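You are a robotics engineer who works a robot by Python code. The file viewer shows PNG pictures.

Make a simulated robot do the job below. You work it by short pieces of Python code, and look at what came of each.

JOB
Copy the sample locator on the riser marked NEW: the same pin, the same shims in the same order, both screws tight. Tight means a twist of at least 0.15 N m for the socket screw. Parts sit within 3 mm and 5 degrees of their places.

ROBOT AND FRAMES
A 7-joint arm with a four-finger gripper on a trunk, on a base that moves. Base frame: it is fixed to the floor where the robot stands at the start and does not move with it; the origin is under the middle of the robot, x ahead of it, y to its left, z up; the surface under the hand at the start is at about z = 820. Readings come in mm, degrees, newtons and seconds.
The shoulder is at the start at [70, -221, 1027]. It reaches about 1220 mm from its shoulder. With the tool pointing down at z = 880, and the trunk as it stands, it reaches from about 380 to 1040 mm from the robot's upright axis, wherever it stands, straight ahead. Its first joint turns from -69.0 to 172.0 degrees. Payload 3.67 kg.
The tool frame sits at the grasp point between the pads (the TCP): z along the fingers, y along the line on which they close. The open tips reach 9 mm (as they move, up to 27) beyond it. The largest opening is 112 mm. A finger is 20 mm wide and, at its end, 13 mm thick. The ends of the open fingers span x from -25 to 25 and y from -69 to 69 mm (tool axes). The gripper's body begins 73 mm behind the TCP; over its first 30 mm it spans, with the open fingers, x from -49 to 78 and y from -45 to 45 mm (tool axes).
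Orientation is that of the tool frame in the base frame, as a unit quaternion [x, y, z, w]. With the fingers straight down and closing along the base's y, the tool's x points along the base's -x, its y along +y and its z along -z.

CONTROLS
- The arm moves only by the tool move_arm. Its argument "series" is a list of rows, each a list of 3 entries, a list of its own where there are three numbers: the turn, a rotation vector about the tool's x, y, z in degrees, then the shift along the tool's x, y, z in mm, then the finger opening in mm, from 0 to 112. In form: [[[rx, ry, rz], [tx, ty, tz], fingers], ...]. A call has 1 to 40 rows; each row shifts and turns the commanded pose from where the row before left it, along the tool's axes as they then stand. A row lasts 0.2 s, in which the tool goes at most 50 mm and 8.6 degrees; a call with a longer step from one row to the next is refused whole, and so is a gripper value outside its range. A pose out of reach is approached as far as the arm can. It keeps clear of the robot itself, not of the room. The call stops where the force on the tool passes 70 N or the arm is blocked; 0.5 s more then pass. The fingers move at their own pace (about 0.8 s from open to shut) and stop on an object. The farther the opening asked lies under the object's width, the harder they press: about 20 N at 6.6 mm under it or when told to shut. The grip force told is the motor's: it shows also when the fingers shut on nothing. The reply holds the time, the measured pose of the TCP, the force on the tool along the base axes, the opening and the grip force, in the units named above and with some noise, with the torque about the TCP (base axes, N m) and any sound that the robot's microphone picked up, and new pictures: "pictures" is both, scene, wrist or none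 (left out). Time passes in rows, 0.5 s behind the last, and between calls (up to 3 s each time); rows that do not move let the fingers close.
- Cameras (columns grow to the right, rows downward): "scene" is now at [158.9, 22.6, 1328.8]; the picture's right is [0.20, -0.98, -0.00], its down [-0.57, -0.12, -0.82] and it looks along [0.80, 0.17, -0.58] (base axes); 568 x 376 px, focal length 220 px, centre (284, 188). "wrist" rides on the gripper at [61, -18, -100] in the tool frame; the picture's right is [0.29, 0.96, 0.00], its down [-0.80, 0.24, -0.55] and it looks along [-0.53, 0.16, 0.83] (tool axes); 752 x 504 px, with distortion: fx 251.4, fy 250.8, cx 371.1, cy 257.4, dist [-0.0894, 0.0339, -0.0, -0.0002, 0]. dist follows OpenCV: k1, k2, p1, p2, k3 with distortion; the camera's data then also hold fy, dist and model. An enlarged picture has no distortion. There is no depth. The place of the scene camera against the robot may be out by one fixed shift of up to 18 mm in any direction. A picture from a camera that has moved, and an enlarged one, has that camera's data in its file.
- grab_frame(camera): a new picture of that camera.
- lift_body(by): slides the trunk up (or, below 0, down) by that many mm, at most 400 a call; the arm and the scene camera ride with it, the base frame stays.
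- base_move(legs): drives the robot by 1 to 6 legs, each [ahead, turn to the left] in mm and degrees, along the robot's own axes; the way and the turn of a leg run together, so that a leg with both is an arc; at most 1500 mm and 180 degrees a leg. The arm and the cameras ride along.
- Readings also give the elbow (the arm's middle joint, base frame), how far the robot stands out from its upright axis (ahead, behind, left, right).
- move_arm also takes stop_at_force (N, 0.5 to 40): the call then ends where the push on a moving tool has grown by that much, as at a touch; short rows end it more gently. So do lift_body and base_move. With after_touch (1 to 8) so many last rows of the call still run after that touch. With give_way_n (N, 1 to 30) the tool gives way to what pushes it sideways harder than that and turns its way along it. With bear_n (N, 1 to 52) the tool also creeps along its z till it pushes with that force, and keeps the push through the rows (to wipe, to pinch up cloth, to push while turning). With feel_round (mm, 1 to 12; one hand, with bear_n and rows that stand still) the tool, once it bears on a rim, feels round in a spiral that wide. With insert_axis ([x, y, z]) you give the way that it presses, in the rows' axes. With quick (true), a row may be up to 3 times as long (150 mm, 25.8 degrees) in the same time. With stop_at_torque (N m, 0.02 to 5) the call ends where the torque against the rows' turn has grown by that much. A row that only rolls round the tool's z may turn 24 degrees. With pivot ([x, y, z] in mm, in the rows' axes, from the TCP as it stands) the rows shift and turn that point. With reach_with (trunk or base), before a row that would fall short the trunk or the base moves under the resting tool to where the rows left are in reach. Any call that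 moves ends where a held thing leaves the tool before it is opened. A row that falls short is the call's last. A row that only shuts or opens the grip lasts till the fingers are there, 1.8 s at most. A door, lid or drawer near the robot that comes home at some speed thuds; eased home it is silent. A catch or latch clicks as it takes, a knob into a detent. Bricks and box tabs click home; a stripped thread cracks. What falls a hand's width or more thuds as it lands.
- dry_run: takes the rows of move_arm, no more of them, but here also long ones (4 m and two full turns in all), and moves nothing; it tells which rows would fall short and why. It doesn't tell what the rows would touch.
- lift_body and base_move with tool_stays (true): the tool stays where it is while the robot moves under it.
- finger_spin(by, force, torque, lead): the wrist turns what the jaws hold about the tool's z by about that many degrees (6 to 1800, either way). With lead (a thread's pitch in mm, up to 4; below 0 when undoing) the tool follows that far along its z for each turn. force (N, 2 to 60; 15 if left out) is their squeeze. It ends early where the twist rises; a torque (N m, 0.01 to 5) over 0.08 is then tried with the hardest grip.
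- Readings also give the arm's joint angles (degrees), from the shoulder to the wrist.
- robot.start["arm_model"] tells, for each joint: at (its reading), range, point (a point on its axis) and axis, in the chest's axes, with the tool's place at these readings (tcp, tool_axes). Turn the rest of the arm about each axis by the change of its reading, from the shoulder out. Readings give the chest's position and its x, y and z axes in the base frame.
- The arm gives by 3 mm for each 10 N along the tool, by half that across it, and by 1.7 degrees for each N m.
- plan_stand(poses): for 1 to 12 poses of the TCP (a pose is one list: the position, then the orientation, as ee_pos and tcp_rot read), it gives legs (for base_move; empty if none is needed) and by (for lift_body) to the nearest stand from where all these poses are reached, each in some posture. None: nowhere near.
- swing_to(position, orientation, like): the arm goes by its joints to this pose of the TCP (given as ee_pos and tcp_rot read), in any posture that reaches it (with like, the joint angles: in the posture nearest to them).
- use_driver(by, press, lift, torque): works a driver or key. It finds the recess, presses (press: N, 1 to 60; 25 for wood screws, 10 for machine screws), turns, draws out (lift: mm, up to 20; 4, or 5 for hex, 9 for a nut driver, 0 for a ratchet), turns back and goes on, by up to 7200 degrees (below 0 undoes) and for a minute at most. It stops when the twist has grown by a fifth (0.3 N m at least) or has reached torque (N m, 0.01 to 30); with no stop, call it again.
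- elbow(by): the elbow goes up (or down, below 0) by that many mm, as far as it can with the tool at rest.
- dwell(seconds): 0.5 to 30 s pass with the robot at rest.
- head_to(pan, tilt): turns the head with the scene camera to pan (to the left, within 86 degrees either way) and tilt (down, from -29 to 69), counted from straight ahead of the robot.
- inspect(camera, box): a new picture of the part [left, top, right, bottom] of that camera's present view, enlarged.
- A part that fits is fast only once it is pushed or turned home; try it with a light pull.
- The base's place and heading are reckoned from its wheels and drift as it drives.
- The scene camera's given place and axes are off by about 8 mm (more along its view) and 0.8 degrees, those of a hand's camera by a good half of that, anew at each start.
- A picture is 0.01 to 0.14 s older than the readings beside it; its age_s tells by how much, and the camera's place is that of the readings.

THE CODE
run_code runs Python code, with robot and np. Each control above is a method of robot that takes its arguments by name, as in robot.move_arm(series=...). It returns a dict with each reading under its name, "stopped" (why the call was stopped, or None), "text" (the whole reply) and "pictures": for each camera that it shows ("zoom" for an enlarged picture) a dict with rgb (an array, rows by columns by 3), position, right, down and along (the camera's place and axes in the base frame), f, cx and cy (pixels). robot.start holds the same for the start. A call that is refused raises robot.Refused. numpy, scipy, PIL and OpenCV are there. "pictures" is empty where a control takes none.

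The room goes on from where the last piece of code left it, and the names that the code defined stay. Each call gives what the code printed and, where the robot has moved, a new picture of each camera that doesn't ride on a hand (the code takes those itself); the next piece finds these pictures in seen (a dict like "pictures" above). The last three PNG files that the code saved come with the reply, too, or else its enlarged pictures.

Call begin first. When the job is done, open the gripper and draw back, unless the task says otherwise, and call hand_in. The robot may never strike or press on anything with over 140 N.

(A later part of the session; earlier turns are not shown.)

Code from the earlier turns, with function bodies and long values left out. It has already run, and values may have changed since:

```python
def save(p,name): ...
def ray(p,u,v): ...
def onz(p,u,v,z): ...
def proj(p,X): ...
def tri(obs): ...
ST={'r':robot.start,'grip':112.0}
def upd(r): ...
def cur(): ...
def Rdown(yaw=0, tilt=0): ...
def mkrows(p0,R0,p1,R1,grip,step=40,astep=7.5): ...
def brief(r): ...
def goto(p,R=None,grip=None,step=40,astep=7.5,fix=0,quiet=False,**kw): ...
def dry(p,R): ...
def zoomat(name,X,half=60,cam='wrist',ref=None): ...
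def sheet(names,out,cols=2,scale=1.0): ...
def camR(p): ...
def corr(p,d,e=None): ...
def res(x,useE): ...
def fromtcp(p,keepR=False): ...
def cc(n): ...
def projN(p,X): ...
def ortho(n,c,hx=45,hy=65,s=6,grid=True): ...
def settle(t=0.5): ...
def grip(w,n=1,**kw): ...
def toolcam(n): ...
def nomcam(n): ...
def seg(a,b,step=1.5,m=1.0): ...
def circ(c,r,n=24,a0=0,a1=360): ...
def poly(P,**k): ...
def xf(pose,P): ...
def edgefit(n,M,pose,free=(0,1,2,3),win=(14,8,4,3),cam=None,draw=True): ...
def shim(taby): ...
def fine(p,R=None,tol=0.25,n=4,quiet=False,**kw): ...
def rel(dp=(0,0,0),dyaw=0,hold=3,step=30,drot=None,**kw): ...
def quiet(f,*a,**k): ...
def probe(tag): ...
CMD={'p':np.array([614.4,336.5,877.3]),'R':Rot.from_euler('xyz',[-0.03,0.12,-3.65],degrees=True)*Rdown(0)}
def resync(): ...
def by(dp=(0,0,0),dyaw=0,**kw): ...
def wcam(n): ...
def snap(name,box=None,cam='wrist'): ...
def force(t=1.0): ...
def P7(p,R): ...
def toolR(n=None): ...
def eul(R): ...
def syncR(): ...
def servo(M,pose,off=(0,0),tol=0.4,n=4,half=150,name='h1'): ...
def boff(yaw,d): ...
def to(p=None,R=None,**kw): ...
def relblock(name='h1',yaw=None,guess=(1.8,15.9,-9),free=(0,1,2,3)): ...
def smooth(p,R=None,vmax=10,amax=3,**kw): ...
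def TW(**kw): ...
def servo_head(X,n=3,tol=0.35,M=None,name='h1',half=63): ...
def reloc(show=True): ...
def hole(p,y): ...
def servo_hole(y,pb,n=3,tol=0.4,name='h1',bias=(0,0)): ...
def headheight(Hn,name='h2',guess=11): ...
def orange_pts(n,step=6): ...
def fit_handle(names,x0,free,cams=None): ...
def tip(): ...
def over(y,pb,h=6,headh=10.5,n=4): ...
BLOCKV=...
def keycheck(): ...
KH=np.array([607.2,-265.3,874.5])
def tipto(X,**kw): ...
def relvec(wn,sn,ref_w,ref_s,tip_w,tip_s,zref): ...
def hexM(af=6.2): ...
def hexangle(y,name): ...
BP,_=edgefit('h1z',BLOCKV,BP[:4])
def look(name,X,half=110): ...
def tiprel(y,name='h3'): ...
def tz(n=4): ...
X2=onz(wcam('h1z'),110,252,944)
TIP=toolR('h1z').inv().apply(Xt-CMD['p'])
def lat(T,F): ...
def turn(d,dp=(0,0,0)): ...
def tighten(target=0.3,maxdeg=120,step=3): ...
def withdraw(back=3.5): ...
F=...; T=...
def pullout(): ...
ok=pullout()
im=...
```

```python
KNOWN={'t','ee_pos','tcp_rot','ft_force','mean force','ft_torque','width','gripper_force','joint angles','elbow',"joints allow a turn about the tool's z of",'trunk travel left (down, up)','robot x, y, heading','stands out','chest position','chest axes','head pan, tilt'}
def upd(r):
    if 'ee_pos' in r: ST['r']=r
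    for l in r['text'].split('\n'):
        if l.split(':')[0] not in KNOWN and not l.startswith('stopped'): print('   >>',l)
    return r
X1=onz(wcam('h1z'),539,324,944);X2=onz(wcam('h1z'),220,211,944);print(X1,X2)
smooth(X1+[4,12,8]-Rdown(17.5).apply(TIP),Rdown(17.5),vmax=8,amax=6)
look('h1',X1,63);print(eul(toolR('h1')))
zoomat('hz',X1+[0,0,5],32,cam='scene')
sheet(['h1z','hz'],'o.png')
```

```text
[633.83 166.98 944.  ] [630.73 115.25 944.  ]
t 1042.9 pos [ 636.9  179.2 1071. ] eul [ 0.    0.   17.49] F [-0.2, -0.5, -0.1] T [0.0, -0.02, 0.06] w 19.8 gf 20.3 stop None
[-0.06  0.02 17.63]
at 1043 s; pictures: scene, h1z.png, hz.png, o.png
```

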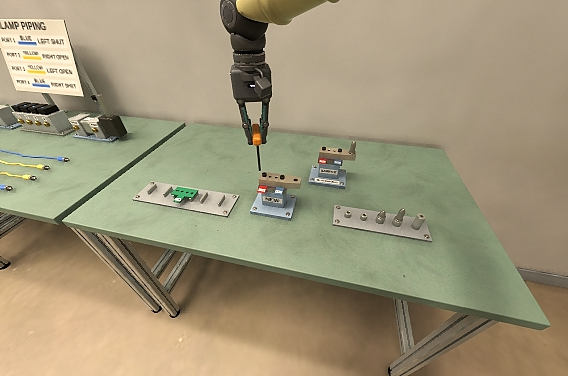

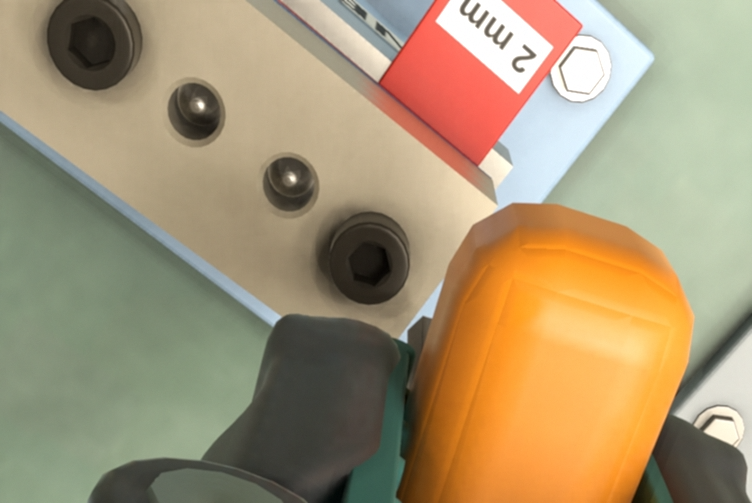

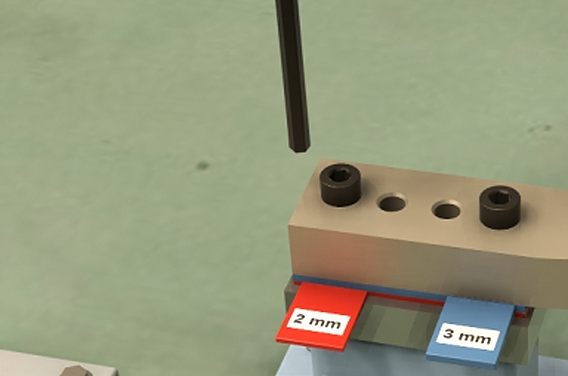

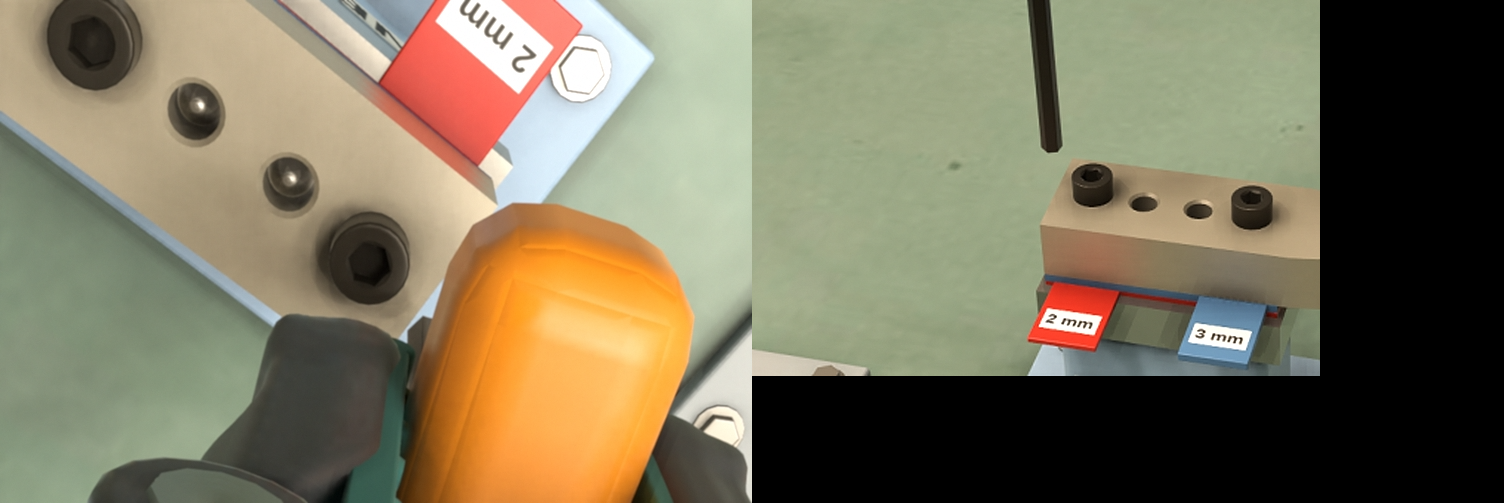

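```python
def seat(ref_w,ref_s,tip_w,tip_s):
    global TIP
    Xr,Xt=relvec('h1z','hz',ref_w,ref_s,tip_w,tip_s,944)
    TIP=toolR('h1z').inv().apply(Xt-CMD['p'])
    d=Xr+[0,0,2.5]-Xt
    smooth(CMD['p']+[d[0],d[1],0],vmax=4);smooth(CMD['p']+[0,0,d[2]],vmax=3);settle(0.5)
    q0=np.array(robot.grab_frame(camera='wrist')['pictures']['wrist']['position']);p0=cur()[0]
    r=by((0,0,-10),step=0.7,stop_at_force=4);force()
    q1=np.array(robot.grab_frame(camera='wrist')['pictures']['wrist']['position'])
    dn=0.65*(q0-q1)[2]+0.35*(p0-cur()[0])[2];print('down',dn);reloc()
    zoomat('hz',Xr+[0,0,5],24,cam='scene');look('h1',Xr,50)
    sheet(['h1z','hz'],'o.png');return dn
dn=seat((369,263),(340.5,174),(423,337),(299.5,147))
if dn>5:
    by((0,0,-0.6),show=False)
    tot=tighten(target=0.28,maxdeg=21,step=1.5)
```

```text
ref [634.14 166.33 944.  ] tip [637.18 179.55 950.82] tip-ref [ 3.04 13.21  6.82] [0.46, 0.46] tip in tool [ -1.95  -0.55 121.62]
t 1045.1 pos [ 632.1  164.7 1073.6] eul [ 0.    0.   17.49] F [0.0, -0.8, -0.3] T [0.02, 0.03, -0.01] w 19.8 gf 20.2 stop None
t 1046.4 pos [ 633.3  165.4 1068.8] eul [ 0.    0.   17.49] F [-0.3, 0.4, -0.8] T [0.02, 0.01, -0.02] w 19.8 gf 19.7 stop None
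t 1049.0 pos [ 631.8  166.3 1064.6] eul [ 0.    0.   17.49] F [-0.4, 1.4, 0.9] T [0.04, 0.05, 0.01] w 19.8 gf 20.3 stop stopped in row 8: the force on the tool changed by as much as was asked; the commanded pose now lies on the row's line, as far along as the tool got
mean F [-0.29, 0.21, 0.65] T [0.06, 0.04, 0.01] pos [631.8, 166.2, 1064.6]
down 3.6149999999999864
reloc [-0.43 -0.19  0.39]
at 1051 s; pictures: scene, h1.png, h1z.png, o.png
```

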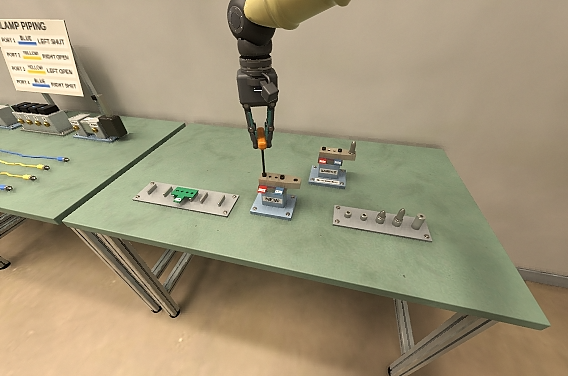

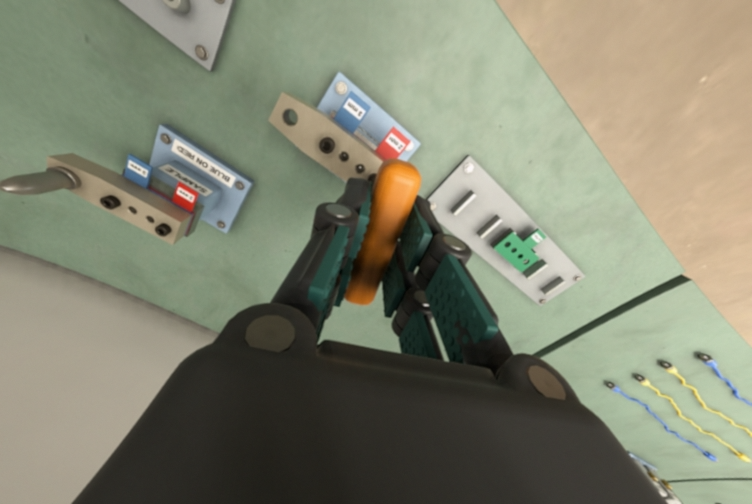

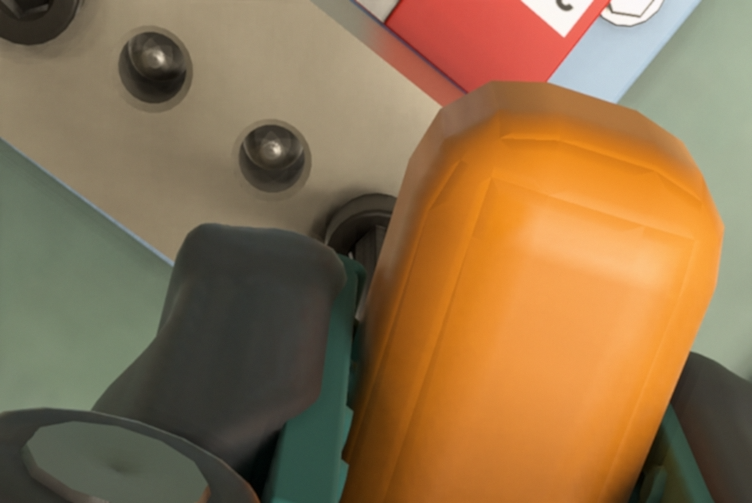

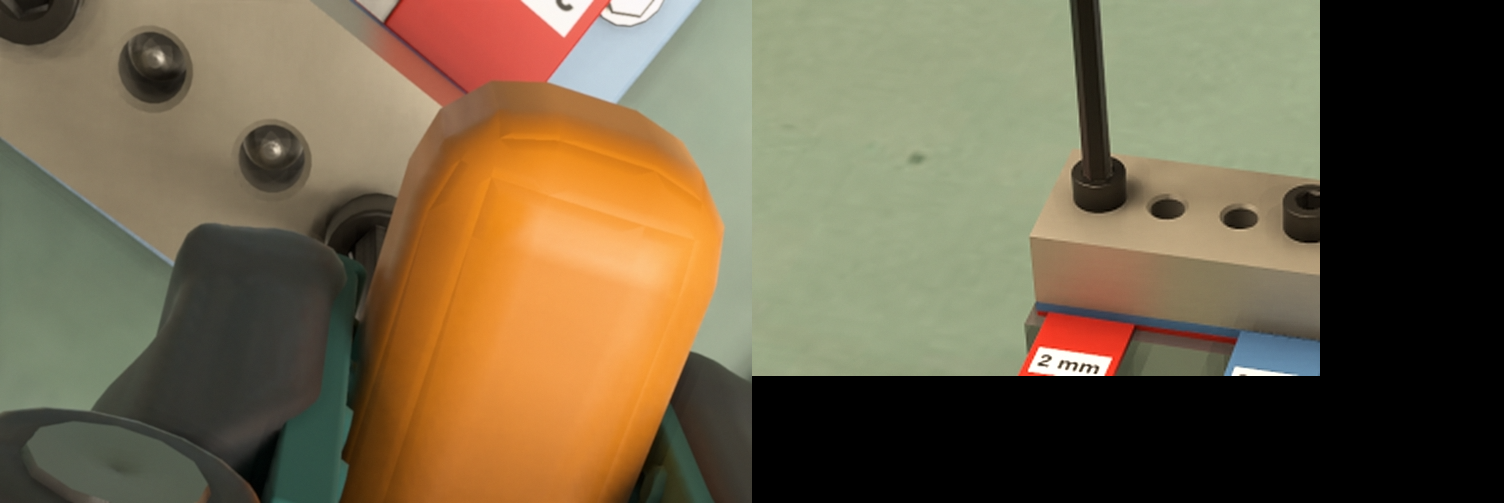

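```python
def camz(): 
    return 0.65*(robot.grab_frame(camera='wrist')['pictures']['wrist']['position'][2]-99.6)+0.35*cur()[0][2]
zr=camz()
by((0,0,2),show=False);by((0.6,-0.6,0),show=False)
r=by((0,0,-9),step=0.7,stop_at_force=4);force();dn=zr-camz();print('below rim',dn);reloc()
zoomat('hz',X1+[0,0,5],24,cam='scene');look('h1',X1,50)
sheet(['h1z','hz'],'o.png')
if dn>2.3:
    by((0,0,-0.6),show=False)
    tot=tighten(target=0.28,maxdeg=21,step=1.5)
```

```text
t 1054.4 pos [ 634.   165.3 1063.2] eul [ 0.17 -0.37 17.49] F [-1.0, 0.9, -1.3] T [0.13, 0.03, 0.0] w 19.8 gf 19.6 stop stopped in row 8: the force on the tool changed by as much as was asked; the commanded pose now lies on the row's line, as far along as the tool got
mean F [0.39, 0.43, -0.27] T [0.05, 0.02, 0.01] pos [633.5, 165.0, 1063.7]
below rim 0.9649999999999181
reloc [-1.5  -1.36  1.19]
at 1056 s; pictures: scene, h1.png, h1z.png, o.png
```

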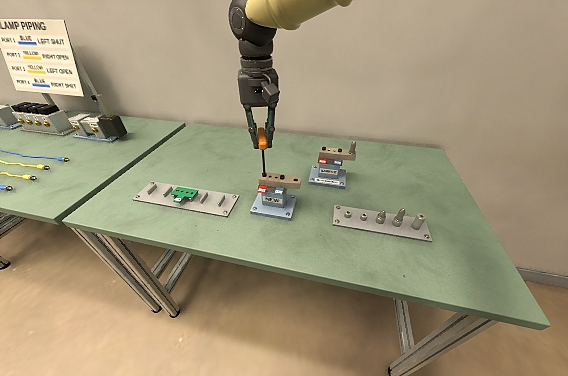

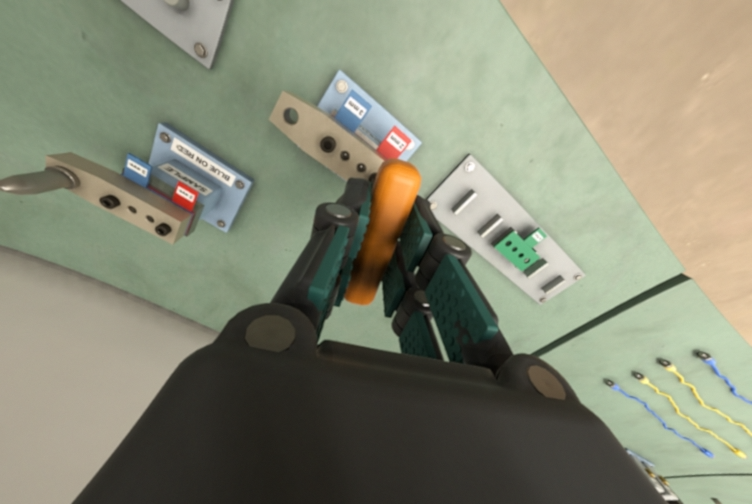

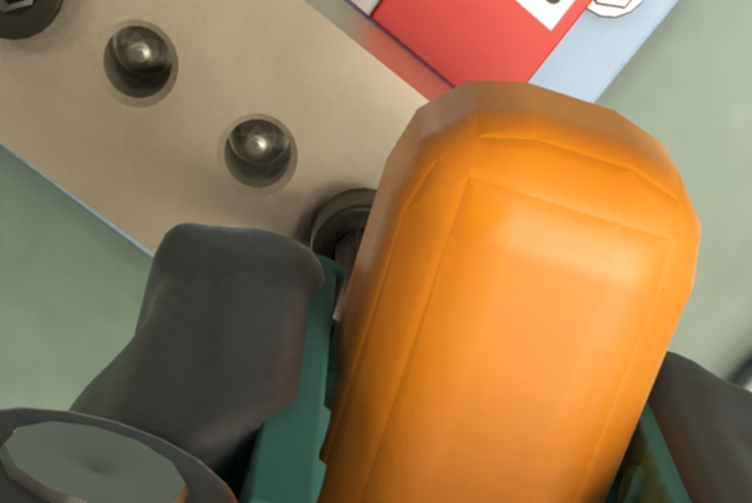

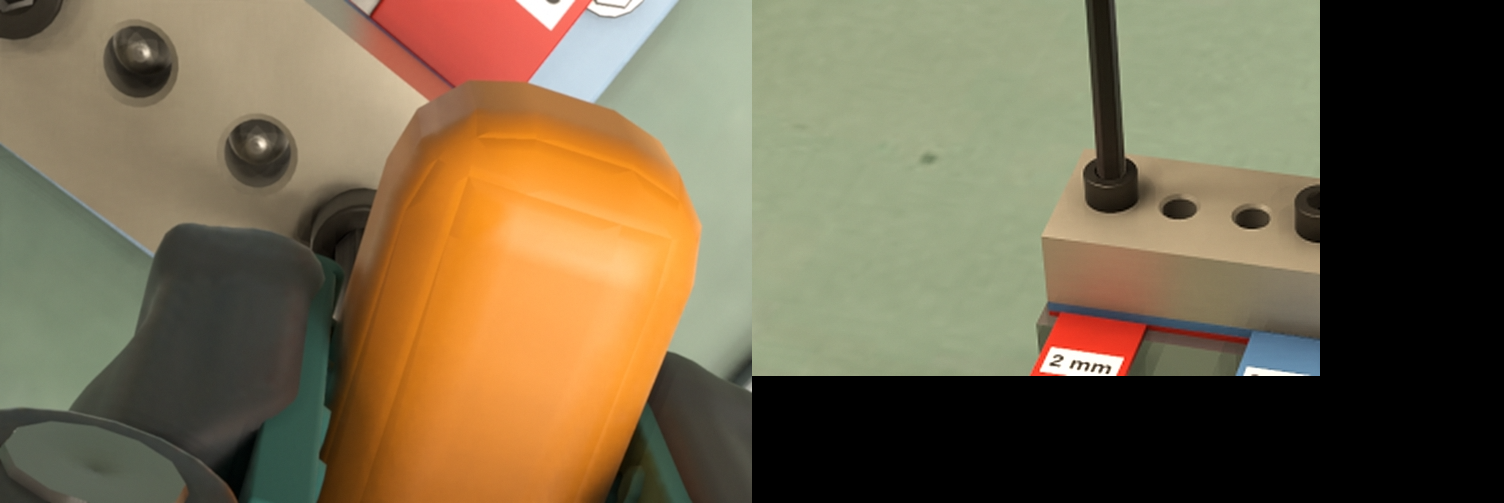

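```python
by((0,0.25,0),show=False)
for i in range(7):
    by((0,0,-0.7),show=False);T,F=tz(3);L=lat(T,F);print(i,'T',T,'F',F,'below rim',zr-camz())
    if F[2]>3: break
    if np.linalg.norm(L)>0.6: by(np.r_[np.clip(L,-2,2)*0.25,0],show=False)
tiprel(26)
zoomat('hz',X1+[0,0,5],24,cam='scene');look('h1',X1,50)
sheet(['h1z','hz'],'o.png')
```

```text
0 T [ 0.05 -0.03 -0.01] F [0.23 0.9  0.2 ] below rim 0.9649999999999181
1 T [-0.11 -0.05  0.01] F [ 0.43 -1.17  1.3 ] below rim 1.990000000000009
2 T [-0.02 -0.02 -0.02] F [ 0.13 -0.4  -0.23] below rim 2.714999999999918
3 T [ 0.01 -0.01 -0.01] F [-0.1   0.57 -0.77] below rim 3.1800000000000637
4 T [ 0.07 -0.13  0.02] F [ 1.1   0.9  -1.03] below rim 3.6099999999999
5 T [0.06 0.   0.  ] F [-0.07 -0.03 -1.  ] below rim 4.5499999999999545
6 T [-0.01  0.04 -0.02] F [-0.07 -0.83  0.7 ] below rim 4.569999999999936
  tip rel head top [ 1.14 -0.38 -5.86] tool [ 0.15 -0.23 17.68]
at 1071 s; pictures: scene, h1.png, h1z.png, o.png
```

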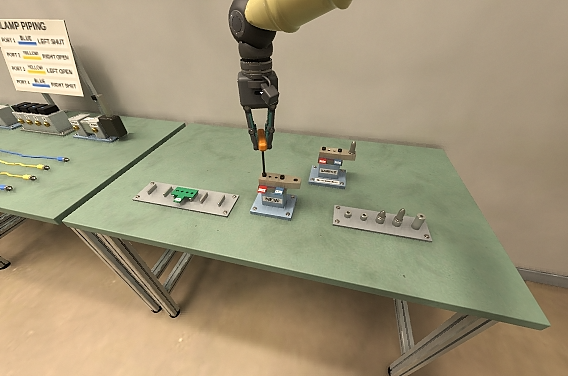

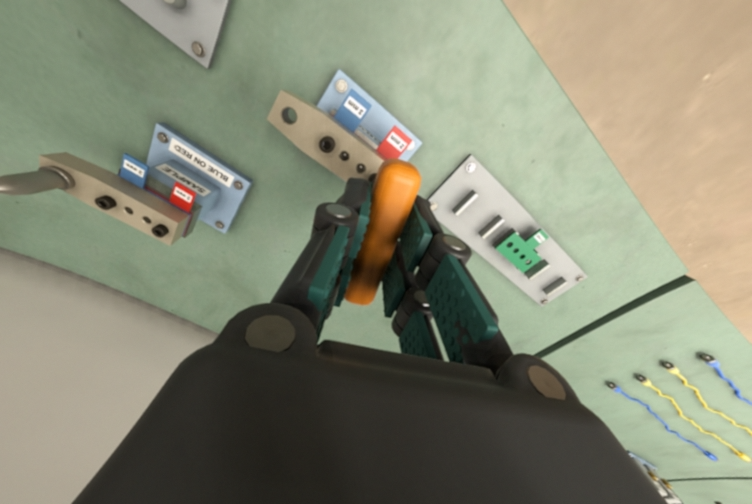

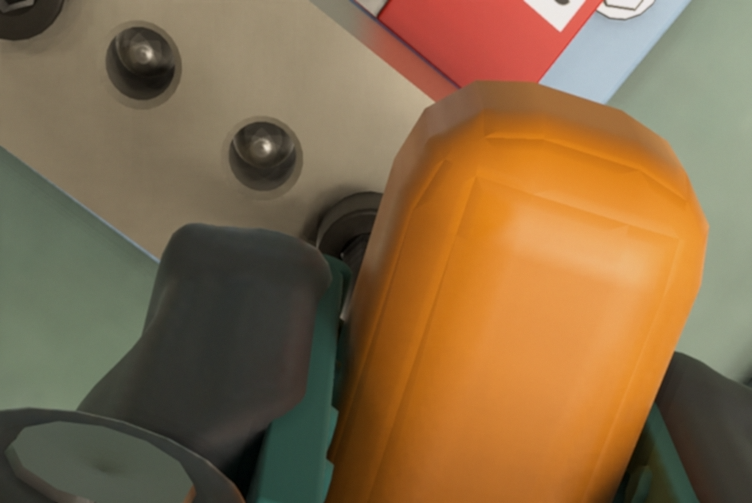

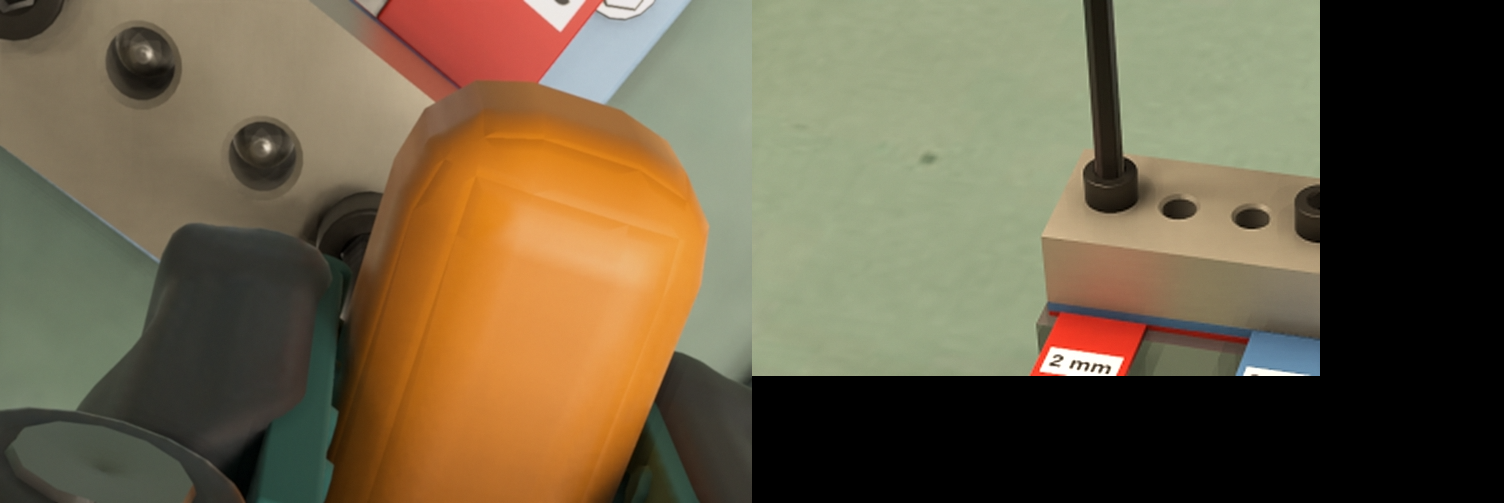

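```python
tot=tighten(target=0.29,maxdeg=24,step=1.5)
```

```text
1.5 yaw 16.2 T [0.01 0.03 0.01] F [-0.05  0.05  0.35] w 19.8
3.0 yaw 14.6 T [-0.04 -0.07  0.  ] F [ 0.75 -0.03  2.77] w 19.8
4.5 yaw 13.2 T [-0.01  0.04  0.01] F [-0.38 -0.1   2.9 ] w 19.8
6.0 yaw 11.9 T [-0.03  0.03  0.01] F [-0.38  0.    3.52] w 19.8
7.5 yaw 10.5 T [-0.03  0.04  0.07] F [-0.35  0.28  3.48] w 19.8
9.0 yaw 9.4 T [-0.07  0.1   0.21] F [1.02 0.68 4.62] w 19.8
10.5 yaw 7.7 T [-0.06 -0.02  0.25] F [2.45 0.85 3.85] w 19.8
12.0 yaw 5.9 T [ 0.11 -0.03  0.24] F [2.33 2.52 2.73] w 19.8
13.5 yaw 4.6 T [-0.01  0.07  0.18] F [0.93 0.7  0.78] w 19.8
15.0 yaw 3.5 T [-0.01  0.09  0.25] F [1.38 0.85 1.02] w 19.8
16.5 yaw 1.8 T [ 0.03 -0.08  0.24] F [2.52 1.3  3.03] w 19.8
18.0 yaw 0.1 T [0.01 0.07 0.21] F [0.73 1.6  3.07] w 19.8
19.5 yaw -1.5 T [-0.04 -0.06  0.26] F [3.23 0.45 3.35] w 19.8
21.0 yaw -2.7 T [0.02 0.09 0.21] F [0.42 1.68 3.55] w 19.8
22.5 yaw -4.3 T [-0.14  0.18  0.26] F [ 0.47 -0.95  3.62] w 19.8
24.0 yaw -6.1 T [ 0.01 -0.01  0.2 ] F [2.27 0.93 2.88] w 19.8
at 1103 s; pictures: scene
```

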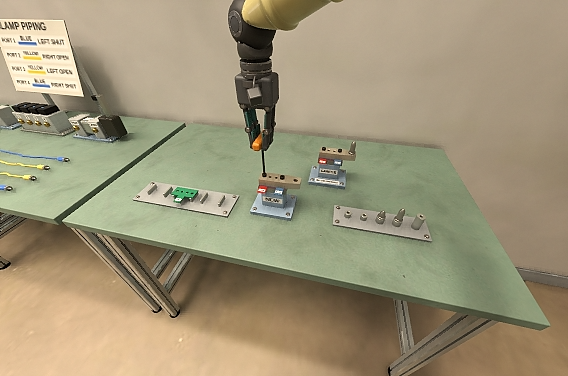

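```python
tot=tighten(target=0.3,maxdeg=18,step=3)
def unload():
    T,F=tz(3)
    for i in range(16):
        L=lat(T,F);turn(1,np.r_[np.clip(L,-2,2)*0.2,0.3 if F[2]>0.5 else 0])
        T,F=tz(6);print('T',T,'F',F,'yaw',eul(toolR())[2].round(1))
        if T[2]<-0.04: break
        if abs(T[2])<0.025 and i>=4: break
unload()
ok=pullout();print(ok)
```

```text
3 yaw -8.8 T [-0.04  0.03  0.22] F [1.33 0.25 3.58] w 19.8
6 yaw -12.0 T [-0.    0.1   0.25] F [ 0.27 -0.22  2.88] w 20.3
9 yaw -14.4 T [-0.02  0.27  0.29] F [-0.08 -0.2   3.05] w 20.3
12 yaw -18.0 T [0.04 0.1  0.32] F [1.72 0.32 3.07] w 20.3
T [-0.1   0.03  0.07] F [ 0.38 -0.92  3.05] yaw -17.2
T [0.03 0.03 0.01] F [-0.17  0.48  0.22] yaw -16.4
T [-0.14 -0.02  0.02] F [ 0.03 -1.27  0.63] yaw -15.3
T [ 0.02  0.01 -0.01] F [ 0.15 -0.03  0.7 ] yaw -14.2
T [0.04 0.05 0.01] F [-0.23  0.15 -0.58] yaw -13.2
1.25 T [ 0.06 -0.04  0.01] F [ 0.17  0.17 -0.47]
2.5 T [0.04 0.02 0.01] F [ 0.17  0.67 -0.43]
3.75 T [ 0.07 -0.09  0.02] F [ 0.87  0.83 -1.03]
5.0 T [ 0.    0.02 -0.  ] F [ 0.23  0.03 -0.63]
6.25 T [ 0.   -0.01 -0.  ] F [ 0.03  0.13 -0.43]
7.5 T [ 0.01 -0.01  0.01] F [-0.    0.   -0.43]
8.75 T [ 0.01 -0.03  0.02] F [-0.57  0.1  -0.8 ]
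10.0 T [ 0.01 -0.01  0.02] F [-0.13  0.37 -0.3 ]
True
at 1139 s; pictures: scene
```

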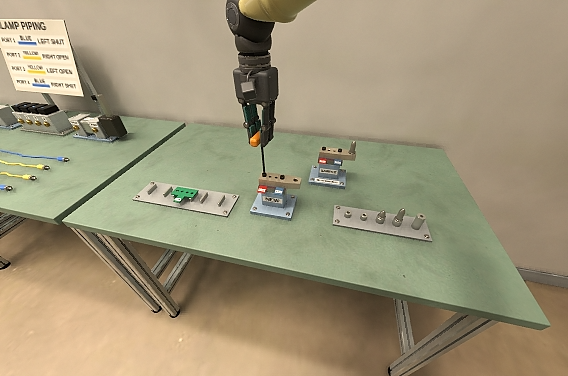

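```python
by((0,0,8),step=4,show=False);reloc();syncR()
smooth(np.array([675,165,960])-Rdown(-9.5).apply(TIP),Rdown(-9.5),vmax=8)
look('h2',(632,140,944),63)
im=ortho('h2z',(632.5,140,944),12,40,s=16,grid=False)
smooth(X2+[8,12,8]-Rdown(-9.5).apply(TIP),Rdown(-9.5),vmax=8,amax=6)
look('h1',X2,63);print(eul(toolR('h1')))
zoomat('hz',X2+[0,0,5],32,cam='scene')
sheet(['h1z','hz'],'o.png')
sheet([np.clip(im*2.0,0,255).astype(np.uint8)],'o2.png',cols=1)
```

```text
reloc [ 1.24  0.65 -0.57]
t 1141.6 pos [ 672.2  166.3 1081.4] eul [ 0.21  0.25 -9.64] F [-0.2, 0.6, 0.0] T [-0.02, 0.0, 0.01] w 19.8 gf 20.4 stop None
t 1144.8 pos [ 635.7  128.9 1072.9] eul [ 0.21  0.25 -9.64] F [-0.7, -0.4, -0.7] T [-0.02, 0.03, 0.0] w 19.8 gf 20.1 stop None
[ 0.16  0.18 -9.58]
at 1145 s; pictures: scene, hz.png, o.png, o2.png
```

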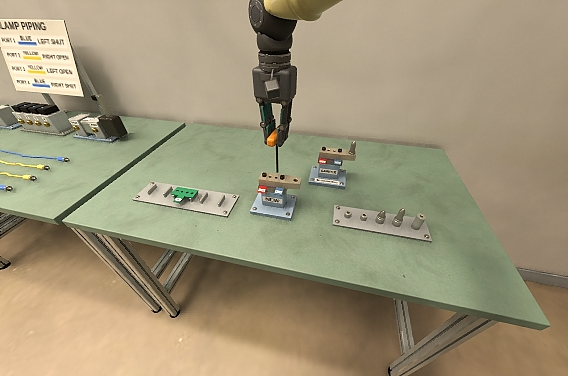

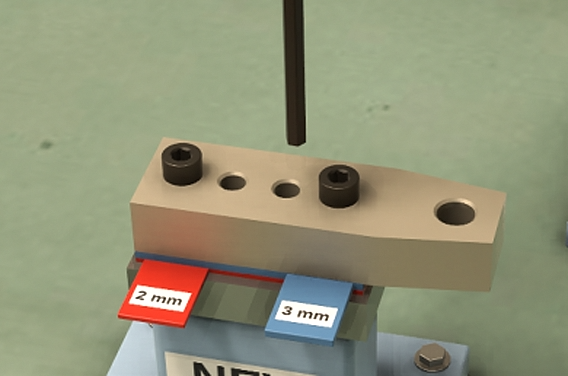

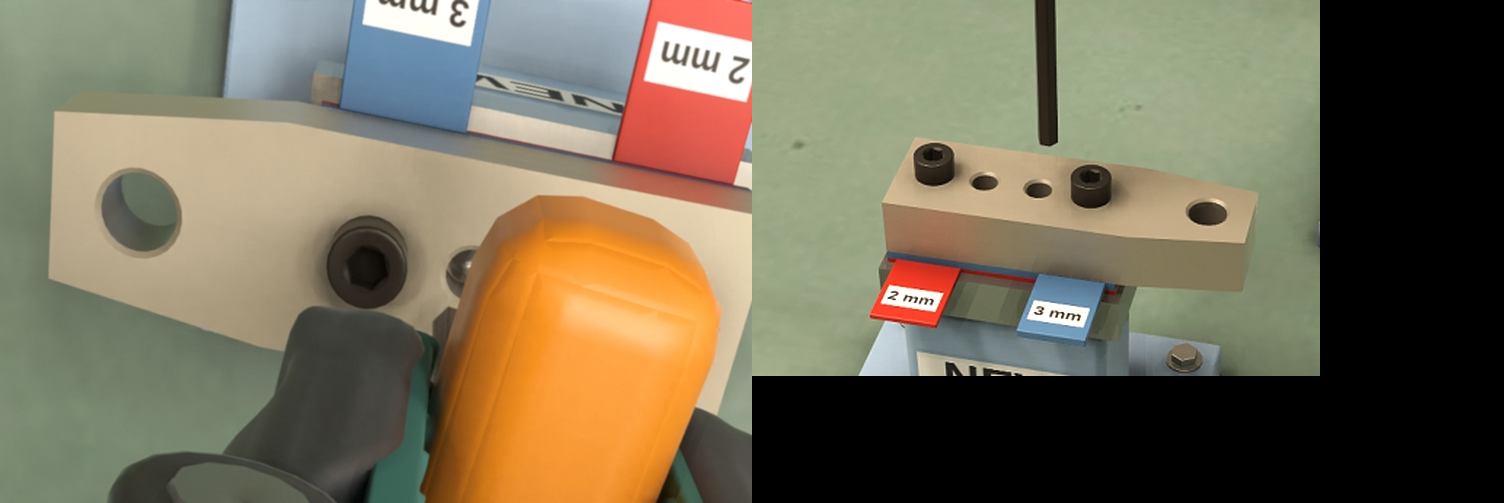

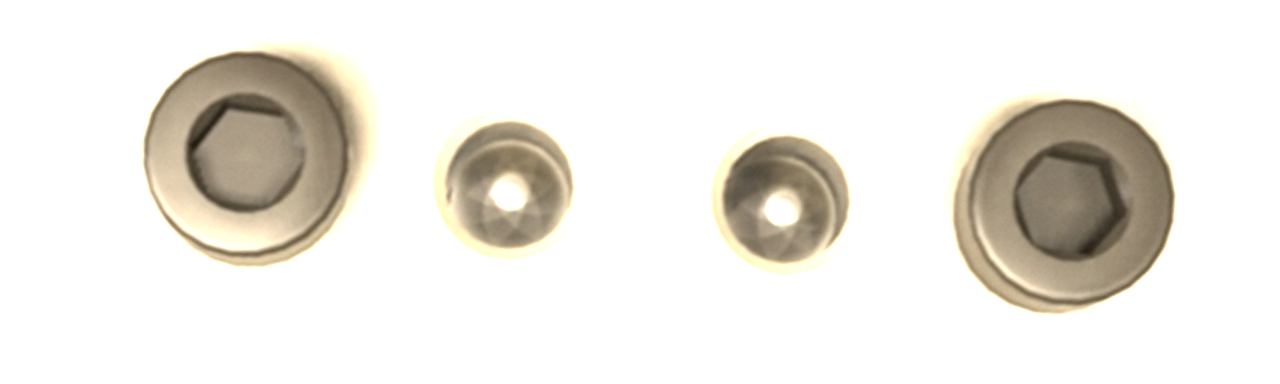

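```python
Xr,Xt=relvec('h1z','hz',(366,269),(339,176),(449,328),(296,140),944)
TIP=toolR('h1z').inv().apply(Xt-CMD['p'])
d=Xr+[0,0,2.5]-Xt
smooth(CMD['p']+[d[0],d[1],0],vmax=4);smooth(CMD['p']+[0,0,d[2]],vmax=3);settle(0.5)
zoomat('hz0',Xr+[0,0,5],24,cam='scene');look('h0',Xr,50)
def press_in(n=13):
    z0=camz()
    for i in range(n):
        by((0,0,-0.7),show=False);T,F=tz(3);L=lat(T,F);print(i,'T',T,'F',F,'down',round(z0-camz(),1))
        if F[2]>2.5: break
        if np.linalg.norm(L)>0.6: by(np.r_[np.clip(L,-2,2)*0.25,0],show=False)
    return z0-camz()
dn=press_in()
zoomat('hz',Xr+[0,0,5],24,cam='scene');look('h1',Xr,50)
sheet(['h0z','hz0','h1z','hz'],'o.png')
```

```text
ref [632.73 113.35 944.  ] tip [637.69 127.74 952.91] tip-ref [ 4.97 14.39  8.91] [0.32, 0.32] tip in tool [ -1.23  -0.57 120.7 ]
t 1147.2 pos [ 631.3  114.2 1073.1] eul [ 0.21  0.25 -9.64] F [-0.2, 0.0, -0.2] T [0.02, -0.02, 0.0] w 19.8 gf 20.3 stop None
t 1148.5 pos [ 631.7  114.4 1067.2] eul [ 0.21  0.25 -9.64] F [-0.6, -0.4, -0.6] T [-0.01, 0.03, -0.01] w 19.8 gf 19.9 stop None
0 T [0.   0.03 0.01] F [-0.37 -0.2  -0.7 ] down 0.9
1 T [ 0.   -0.01  0.02] F [ 0.07  0.2  -0.5 ] down 0.9
2 T [-0.02  0.01  0.01] F [-0.1  -0.5  -0.47] down 2.2
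3 T [-0.02  0.02  0.  ] F [-0.67 -0.13 -0.83] down 2.2
4 T [ 0.13  0.03 -0.01] F [-0.3  1.5  1.3] down 3.6
5 T [ 0.02 -0.01 -0.  ] F [ 0.27  0.   -0.4 ] down 4.5
6 T [ 0.03 -0.01 -0.02] F [-0.3   0.37 -0.17] down 4.7
7 T [ 0.05 -0.    0.02] F [ 0.1   0.23 -0.7 ] down 6.1
8 T [ 0.11 -0.09 -0.01] F [ 0.83  1.13 -0.7 ] down 6.3
9 T [ 0.08  0.03 -0.  ] F [-0.37  0.57 -0.33] down 6.6
10 T [ 0.08 -0.11 -0.01] F [0.67 1.03 3.13] down 6.5
at 1170 s; pictures: scene, h1.png, h1z.png, o.png
```

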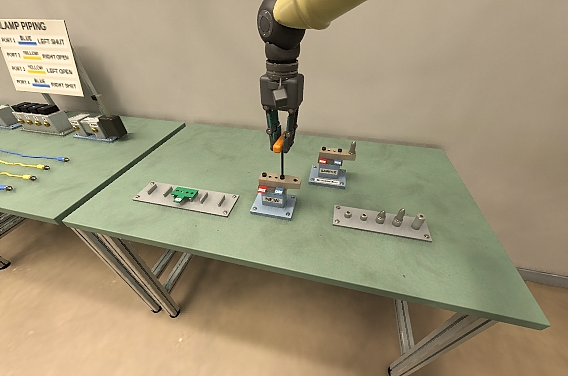

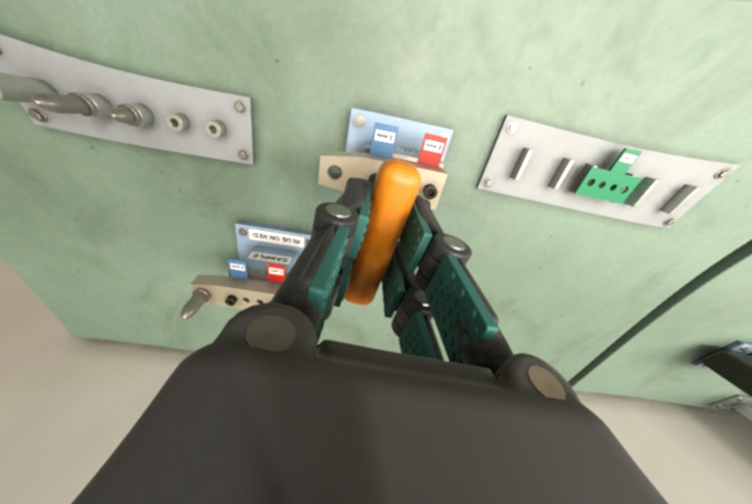

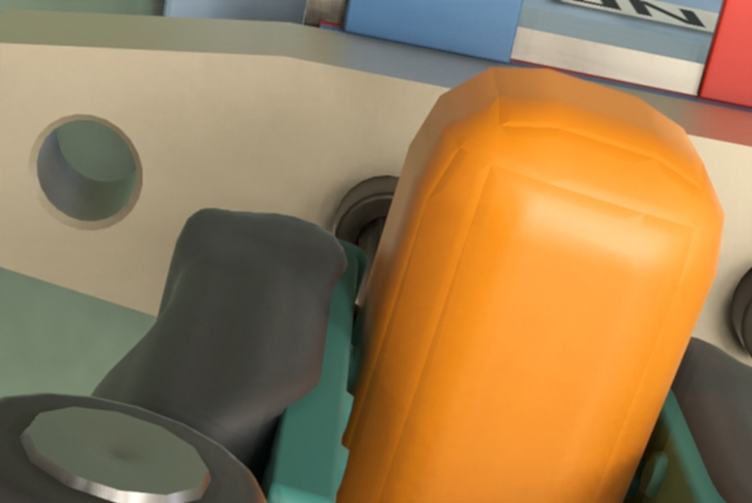

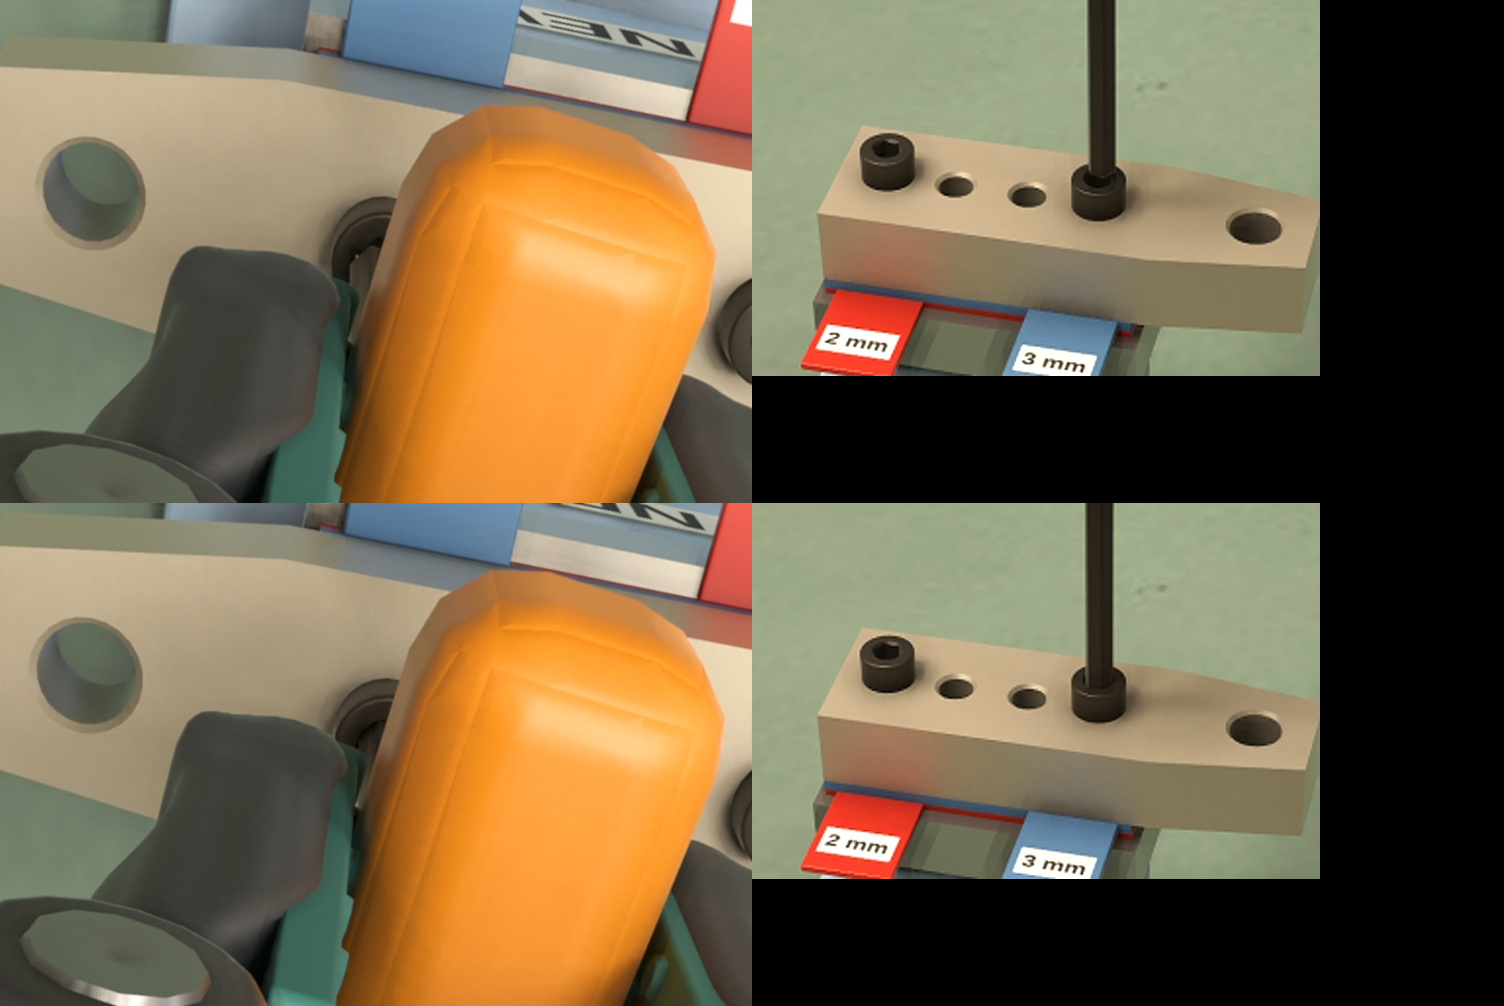

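```python
tot=tighten(target=0.3,maxdeg=30,step=2)
unload()
ok=pullout();print(ok)
```

```text
2 yaw -11.5 T [ 0.02 -0.04 -0.01] F [0.43 0.15 3.1 ] w 19.8
4 yaw -13.6 T [-0.01  0.09  0.  ] F [-1.05 -0.02  3.52] w 19.8
6 yaw -15.5 T [-0.03 -0.   -0.  ] F [ 0.5  -0.45  4.3 ] w 19.8
8 yaw -17.4 T [0.02 0.01 0.03] F [ 0.   -0.15  3.2 ] w 19.8
10 yaw -19.2 T [-0.11  0.02  0.19] F [ 0.72 -2.12  0.1 ] w 19.8
12 yaw -21.1 T [0.02 0.09 0.31] F [ 0.93 -0.23  2.93] w 19.8
T [0.02 0.04 0.05] F [-0.2   0.23  0.32] yaw -20.5
T [-0.01  0.19  0.01] F [-1.7  -0.5   0.75] yaw -19.5
T [ 0.03  0.02 -0.01] F [-0.6   0.25  0.62] yaw -18.5
T [-0.13 -0.01  0.01] F [ 0.07 -1.62  0.58] yaw -17.8
T [ 0.02 -0.    0.01] F [-0.38 -0.15  0.28] yaw -16.7
1.25 T [ 0.1  -0.1   0.01] F [ 0.5   0.57 -0.13]
2.5 T [0.06 0.04 0.01] F [-0.43  0.13 -0.8 ]
3.75 T [-0.02 -0.02  0.01] F [ 0.2   0.37 -0.47]
5.0 T [ 0.01  0.01 -0.01] F [-0.2   0.6  -0.33]
6.25 T [0.01 0.   0.01] F [0.07 0.3  0.  ]
7.5 T [-0.    0.01  0.02] F [-0.47 -0.67 -0.63]
8.75 T [-0.01 -0.01  0.01] F [-0.13 -0.1  -0.6 ]
10.0 T [-0.    0.01  0.  ] F [ 0.13 -0.1  -0.63]
True
at 1210 s; pictures: scene
```

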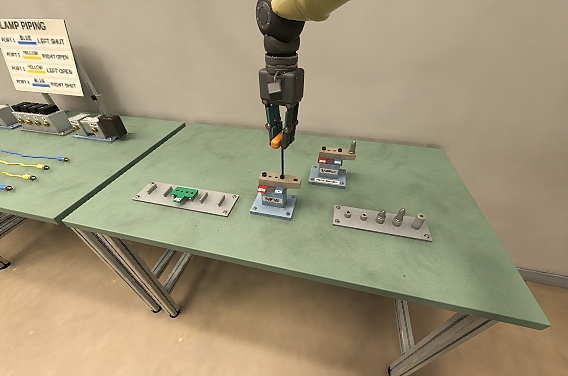

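```python
by((0,0,35),step=8,show=False);reloc();syncR()
robot.head_to(pan=-25,tilt=42)
smooth(np.array([607,-250,985])-Rdown(-3.2).apply(TIP),Rdown(-3.2),vmax=25);settle(0.5)
reloc();syncR()
smooth(KH+[6,15,12]-Rdown(-3.2).apply(TIP),Rdown(-3.2),vmax=10)
look('h1',KH,63);print(eul(toolR('h1')))
zoomat('hz',KH+[0,0,8],32,cam='scene')
sheet(['h1z','hz'],'o.png')
```

```text
reloc [-0.93  0.4  -0.43]
t 1217.6 pos [ 607.4 -249.6 1103.5] eul [ 0.34  0.01 -3.32] F [0.6, 0.7, -0.3] T [-0.05, -0.04, 0.02] w 19.8 gf 20.3 stop None
reloc [-0.18 -1.48 -1.61]
t 1221.8 pos [ 612.  -249.  1006.8] eul [ 0.23 -0.11 -3.44] F [0.1, 0.3, -0.8] T [0.03, 0.0, -0.06] w 19.8 gf 19.8 stop None
[ 0.2  -0.04 -3.41]
at 1222 s; pictures: scene, h1z.png, hz.png, o.png
```

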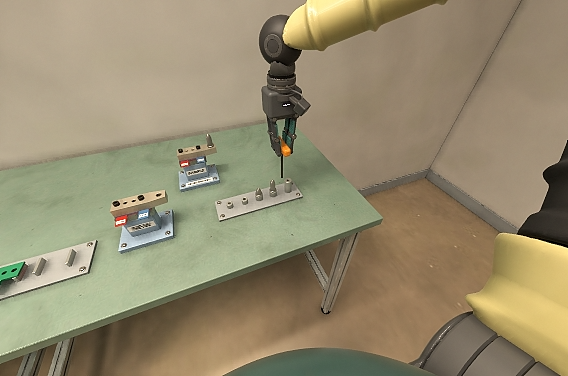

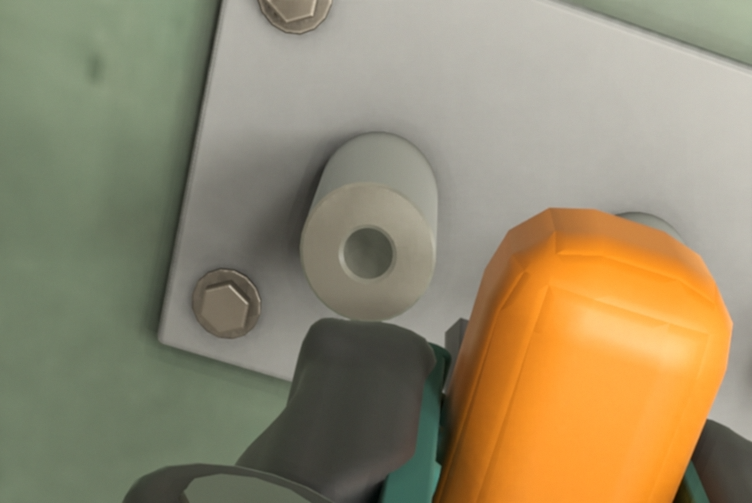

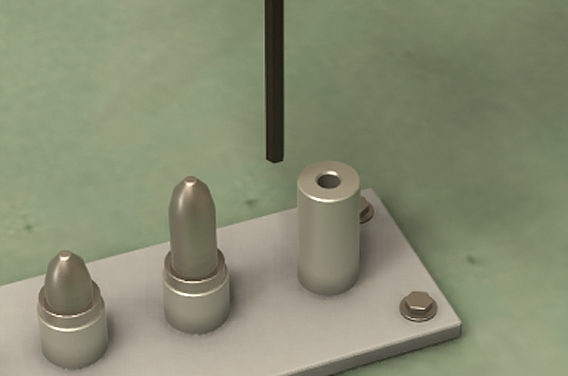

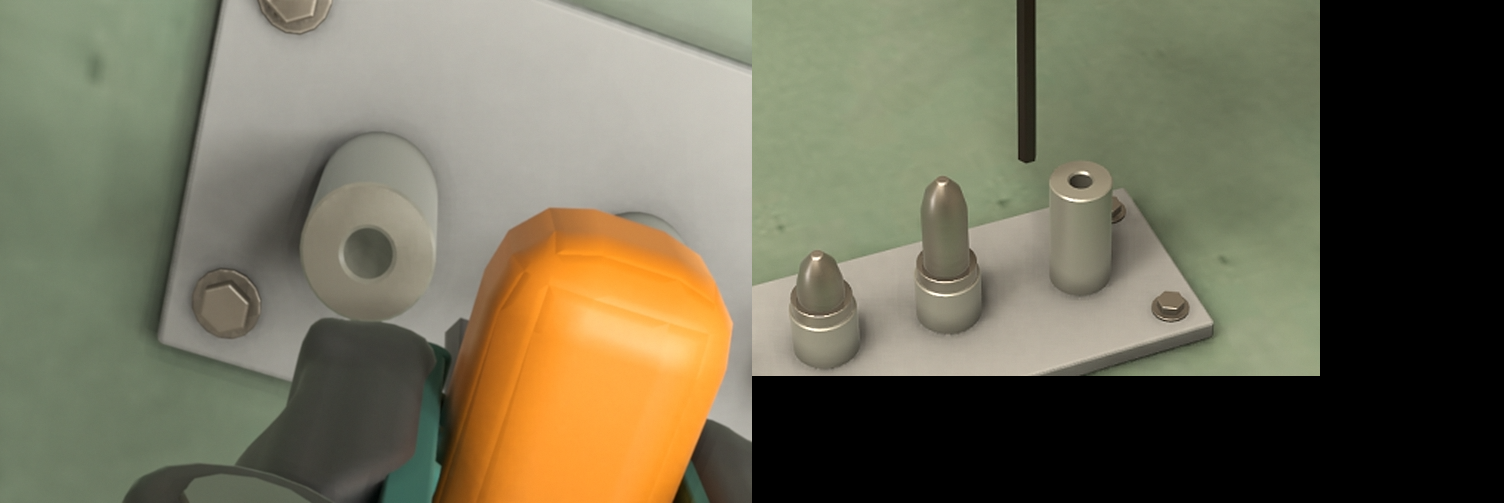

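```python
Xr,Xt=relvec('h1z','hz',(368,252),(328.5,180),(463,339),(275,158),874.5)
d=Xr+[0,0,3]-Xt
smooth(CMD['p']+[d[0],d[1],0],vmax=4);smooth(CMD['p']+[0,0,d[2]],vmax=3);settle(0.5)
z0=camz()
dn=press_in(11)
if dn>5.5:
    for i in range(14):
        r=by((0,0,-4),step=1.4,stop_at_force=4,show=False);T,F=tz(3);L=lat(T,F);print('T',T,'F',F,'down',round(z0-camz(),1))
        if r['stopped'] and z0-camz()>44: break
        if np.linalg.norm(L)>0.6: by(np.r_[np.clip(L,-2,2)*0.3,0],show=False)
zoomat('hz',KH+[0,0,30],48,cam='scene')
```

```text
ref [ 606.69 -267.2   874.5 ] tip [ 613.42 -249.91  885.49] tip-ref [ 6.73 17.29 10.99] [0.1, 0.1] tip in tool [ -1.35  -0.58 121.71]
t 1224.4 pos [ 605.9 -266.5 1006.6] eul [ 0.23  0.01 -3.44] F [-0.3, -0.4, -0.7] T [0.01, -0.01, -0.01] w 19.8 gf 19.8 stop None
t 1225.9 pos [ 607.  -266.7  998.4] eul [ 0.23 -0.11 -3.44] F [0.2, -0.1, -1.1] T [-0.01, -0.02, 0.0] w 19.8 gf 19.8 stop None
0 T [-0.01 -0.    0.  ] F [-0.77  0.1  -0.6 ] down 0.5
1 T [-0.02  0.01  0.  ] F [-0.07  0.07 -0.63] down 2.1
2 T [-0.01 -0.01 -0.  ] F [ 0.77  0.13 -0.33] down 2.2
3 T [ 0.01 -0.01 -0.01] F [-0.3   0.03 -0.23] down 2.8
4 T [0.02 0.   0.  ] F [-0.37 -0.03 -0.67] down 3.7
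5 T [ 0.03 -0.07  0.02] F [ 0.87  0.1  -0.17] down 4.7
6 T [ 0.13 -0.11  0.02] F [ 0.87  0.9  -0.57] down 5.4
7 T [ 0.18 -0.03  0.01] F [-0.03  1.83 -0.6 ] down 5.4
8 T [ 0.05 -0.   -0.01] F [-0.47  1.   -0.8 ] down 6.3
9 T [ 0.07 -0.08 -0.02] F [ 0.9   0.83 -1.17] down 8.1
10 T [0.03 0.   0.01] F [ 0.53  0.37 -0.6 ] down 8.5
T [0.01 0.01 0.  ] F [ 0.03 -0.27 -0.53] down 11.3
T [ 0.    0.   -0.01] F [ 0.6  -0.5  -0.63] down 15.3
T [-0.01 -0.01  0.01] F [ 0.17  0.   -1.2 ] down 20.0
T [ 0.01 -0.03 -0.01] F [ 0.83  0.57 -0.8 ] down 25.5
T [-0.01  0.01 -0.01] F [-0.27 -0.07 -0.77] down 28.4
T [ 0.   -0.    0.02] F [ 0.17  0.73 -0.6 ] down 32.0
T [ 0.06  0.09 -0.01] F [-0.13  0.23 -1.03] down 35.0
T [ 0.02 -0.    0.02] F [-0.13  0.17 -0.07] down 38.6
T [-0.01  0.01 -0.  ] F [-0.2   0.17 -0.7 ] down 42.6
T [-0.03 -0.01 -0.01] F [ 0.47  0.07 -0.77] down 47.0
STOP stopped in row 4: the force on the tool changed by as much as was asked; the commanded pose now lies on the row's line, as far along as the tool got
T [-0.03  0.05 -0.01] F [ 0.2  -0.07  0.63] down 48.6
at 1272 s; pictures: scene, hz.png
```

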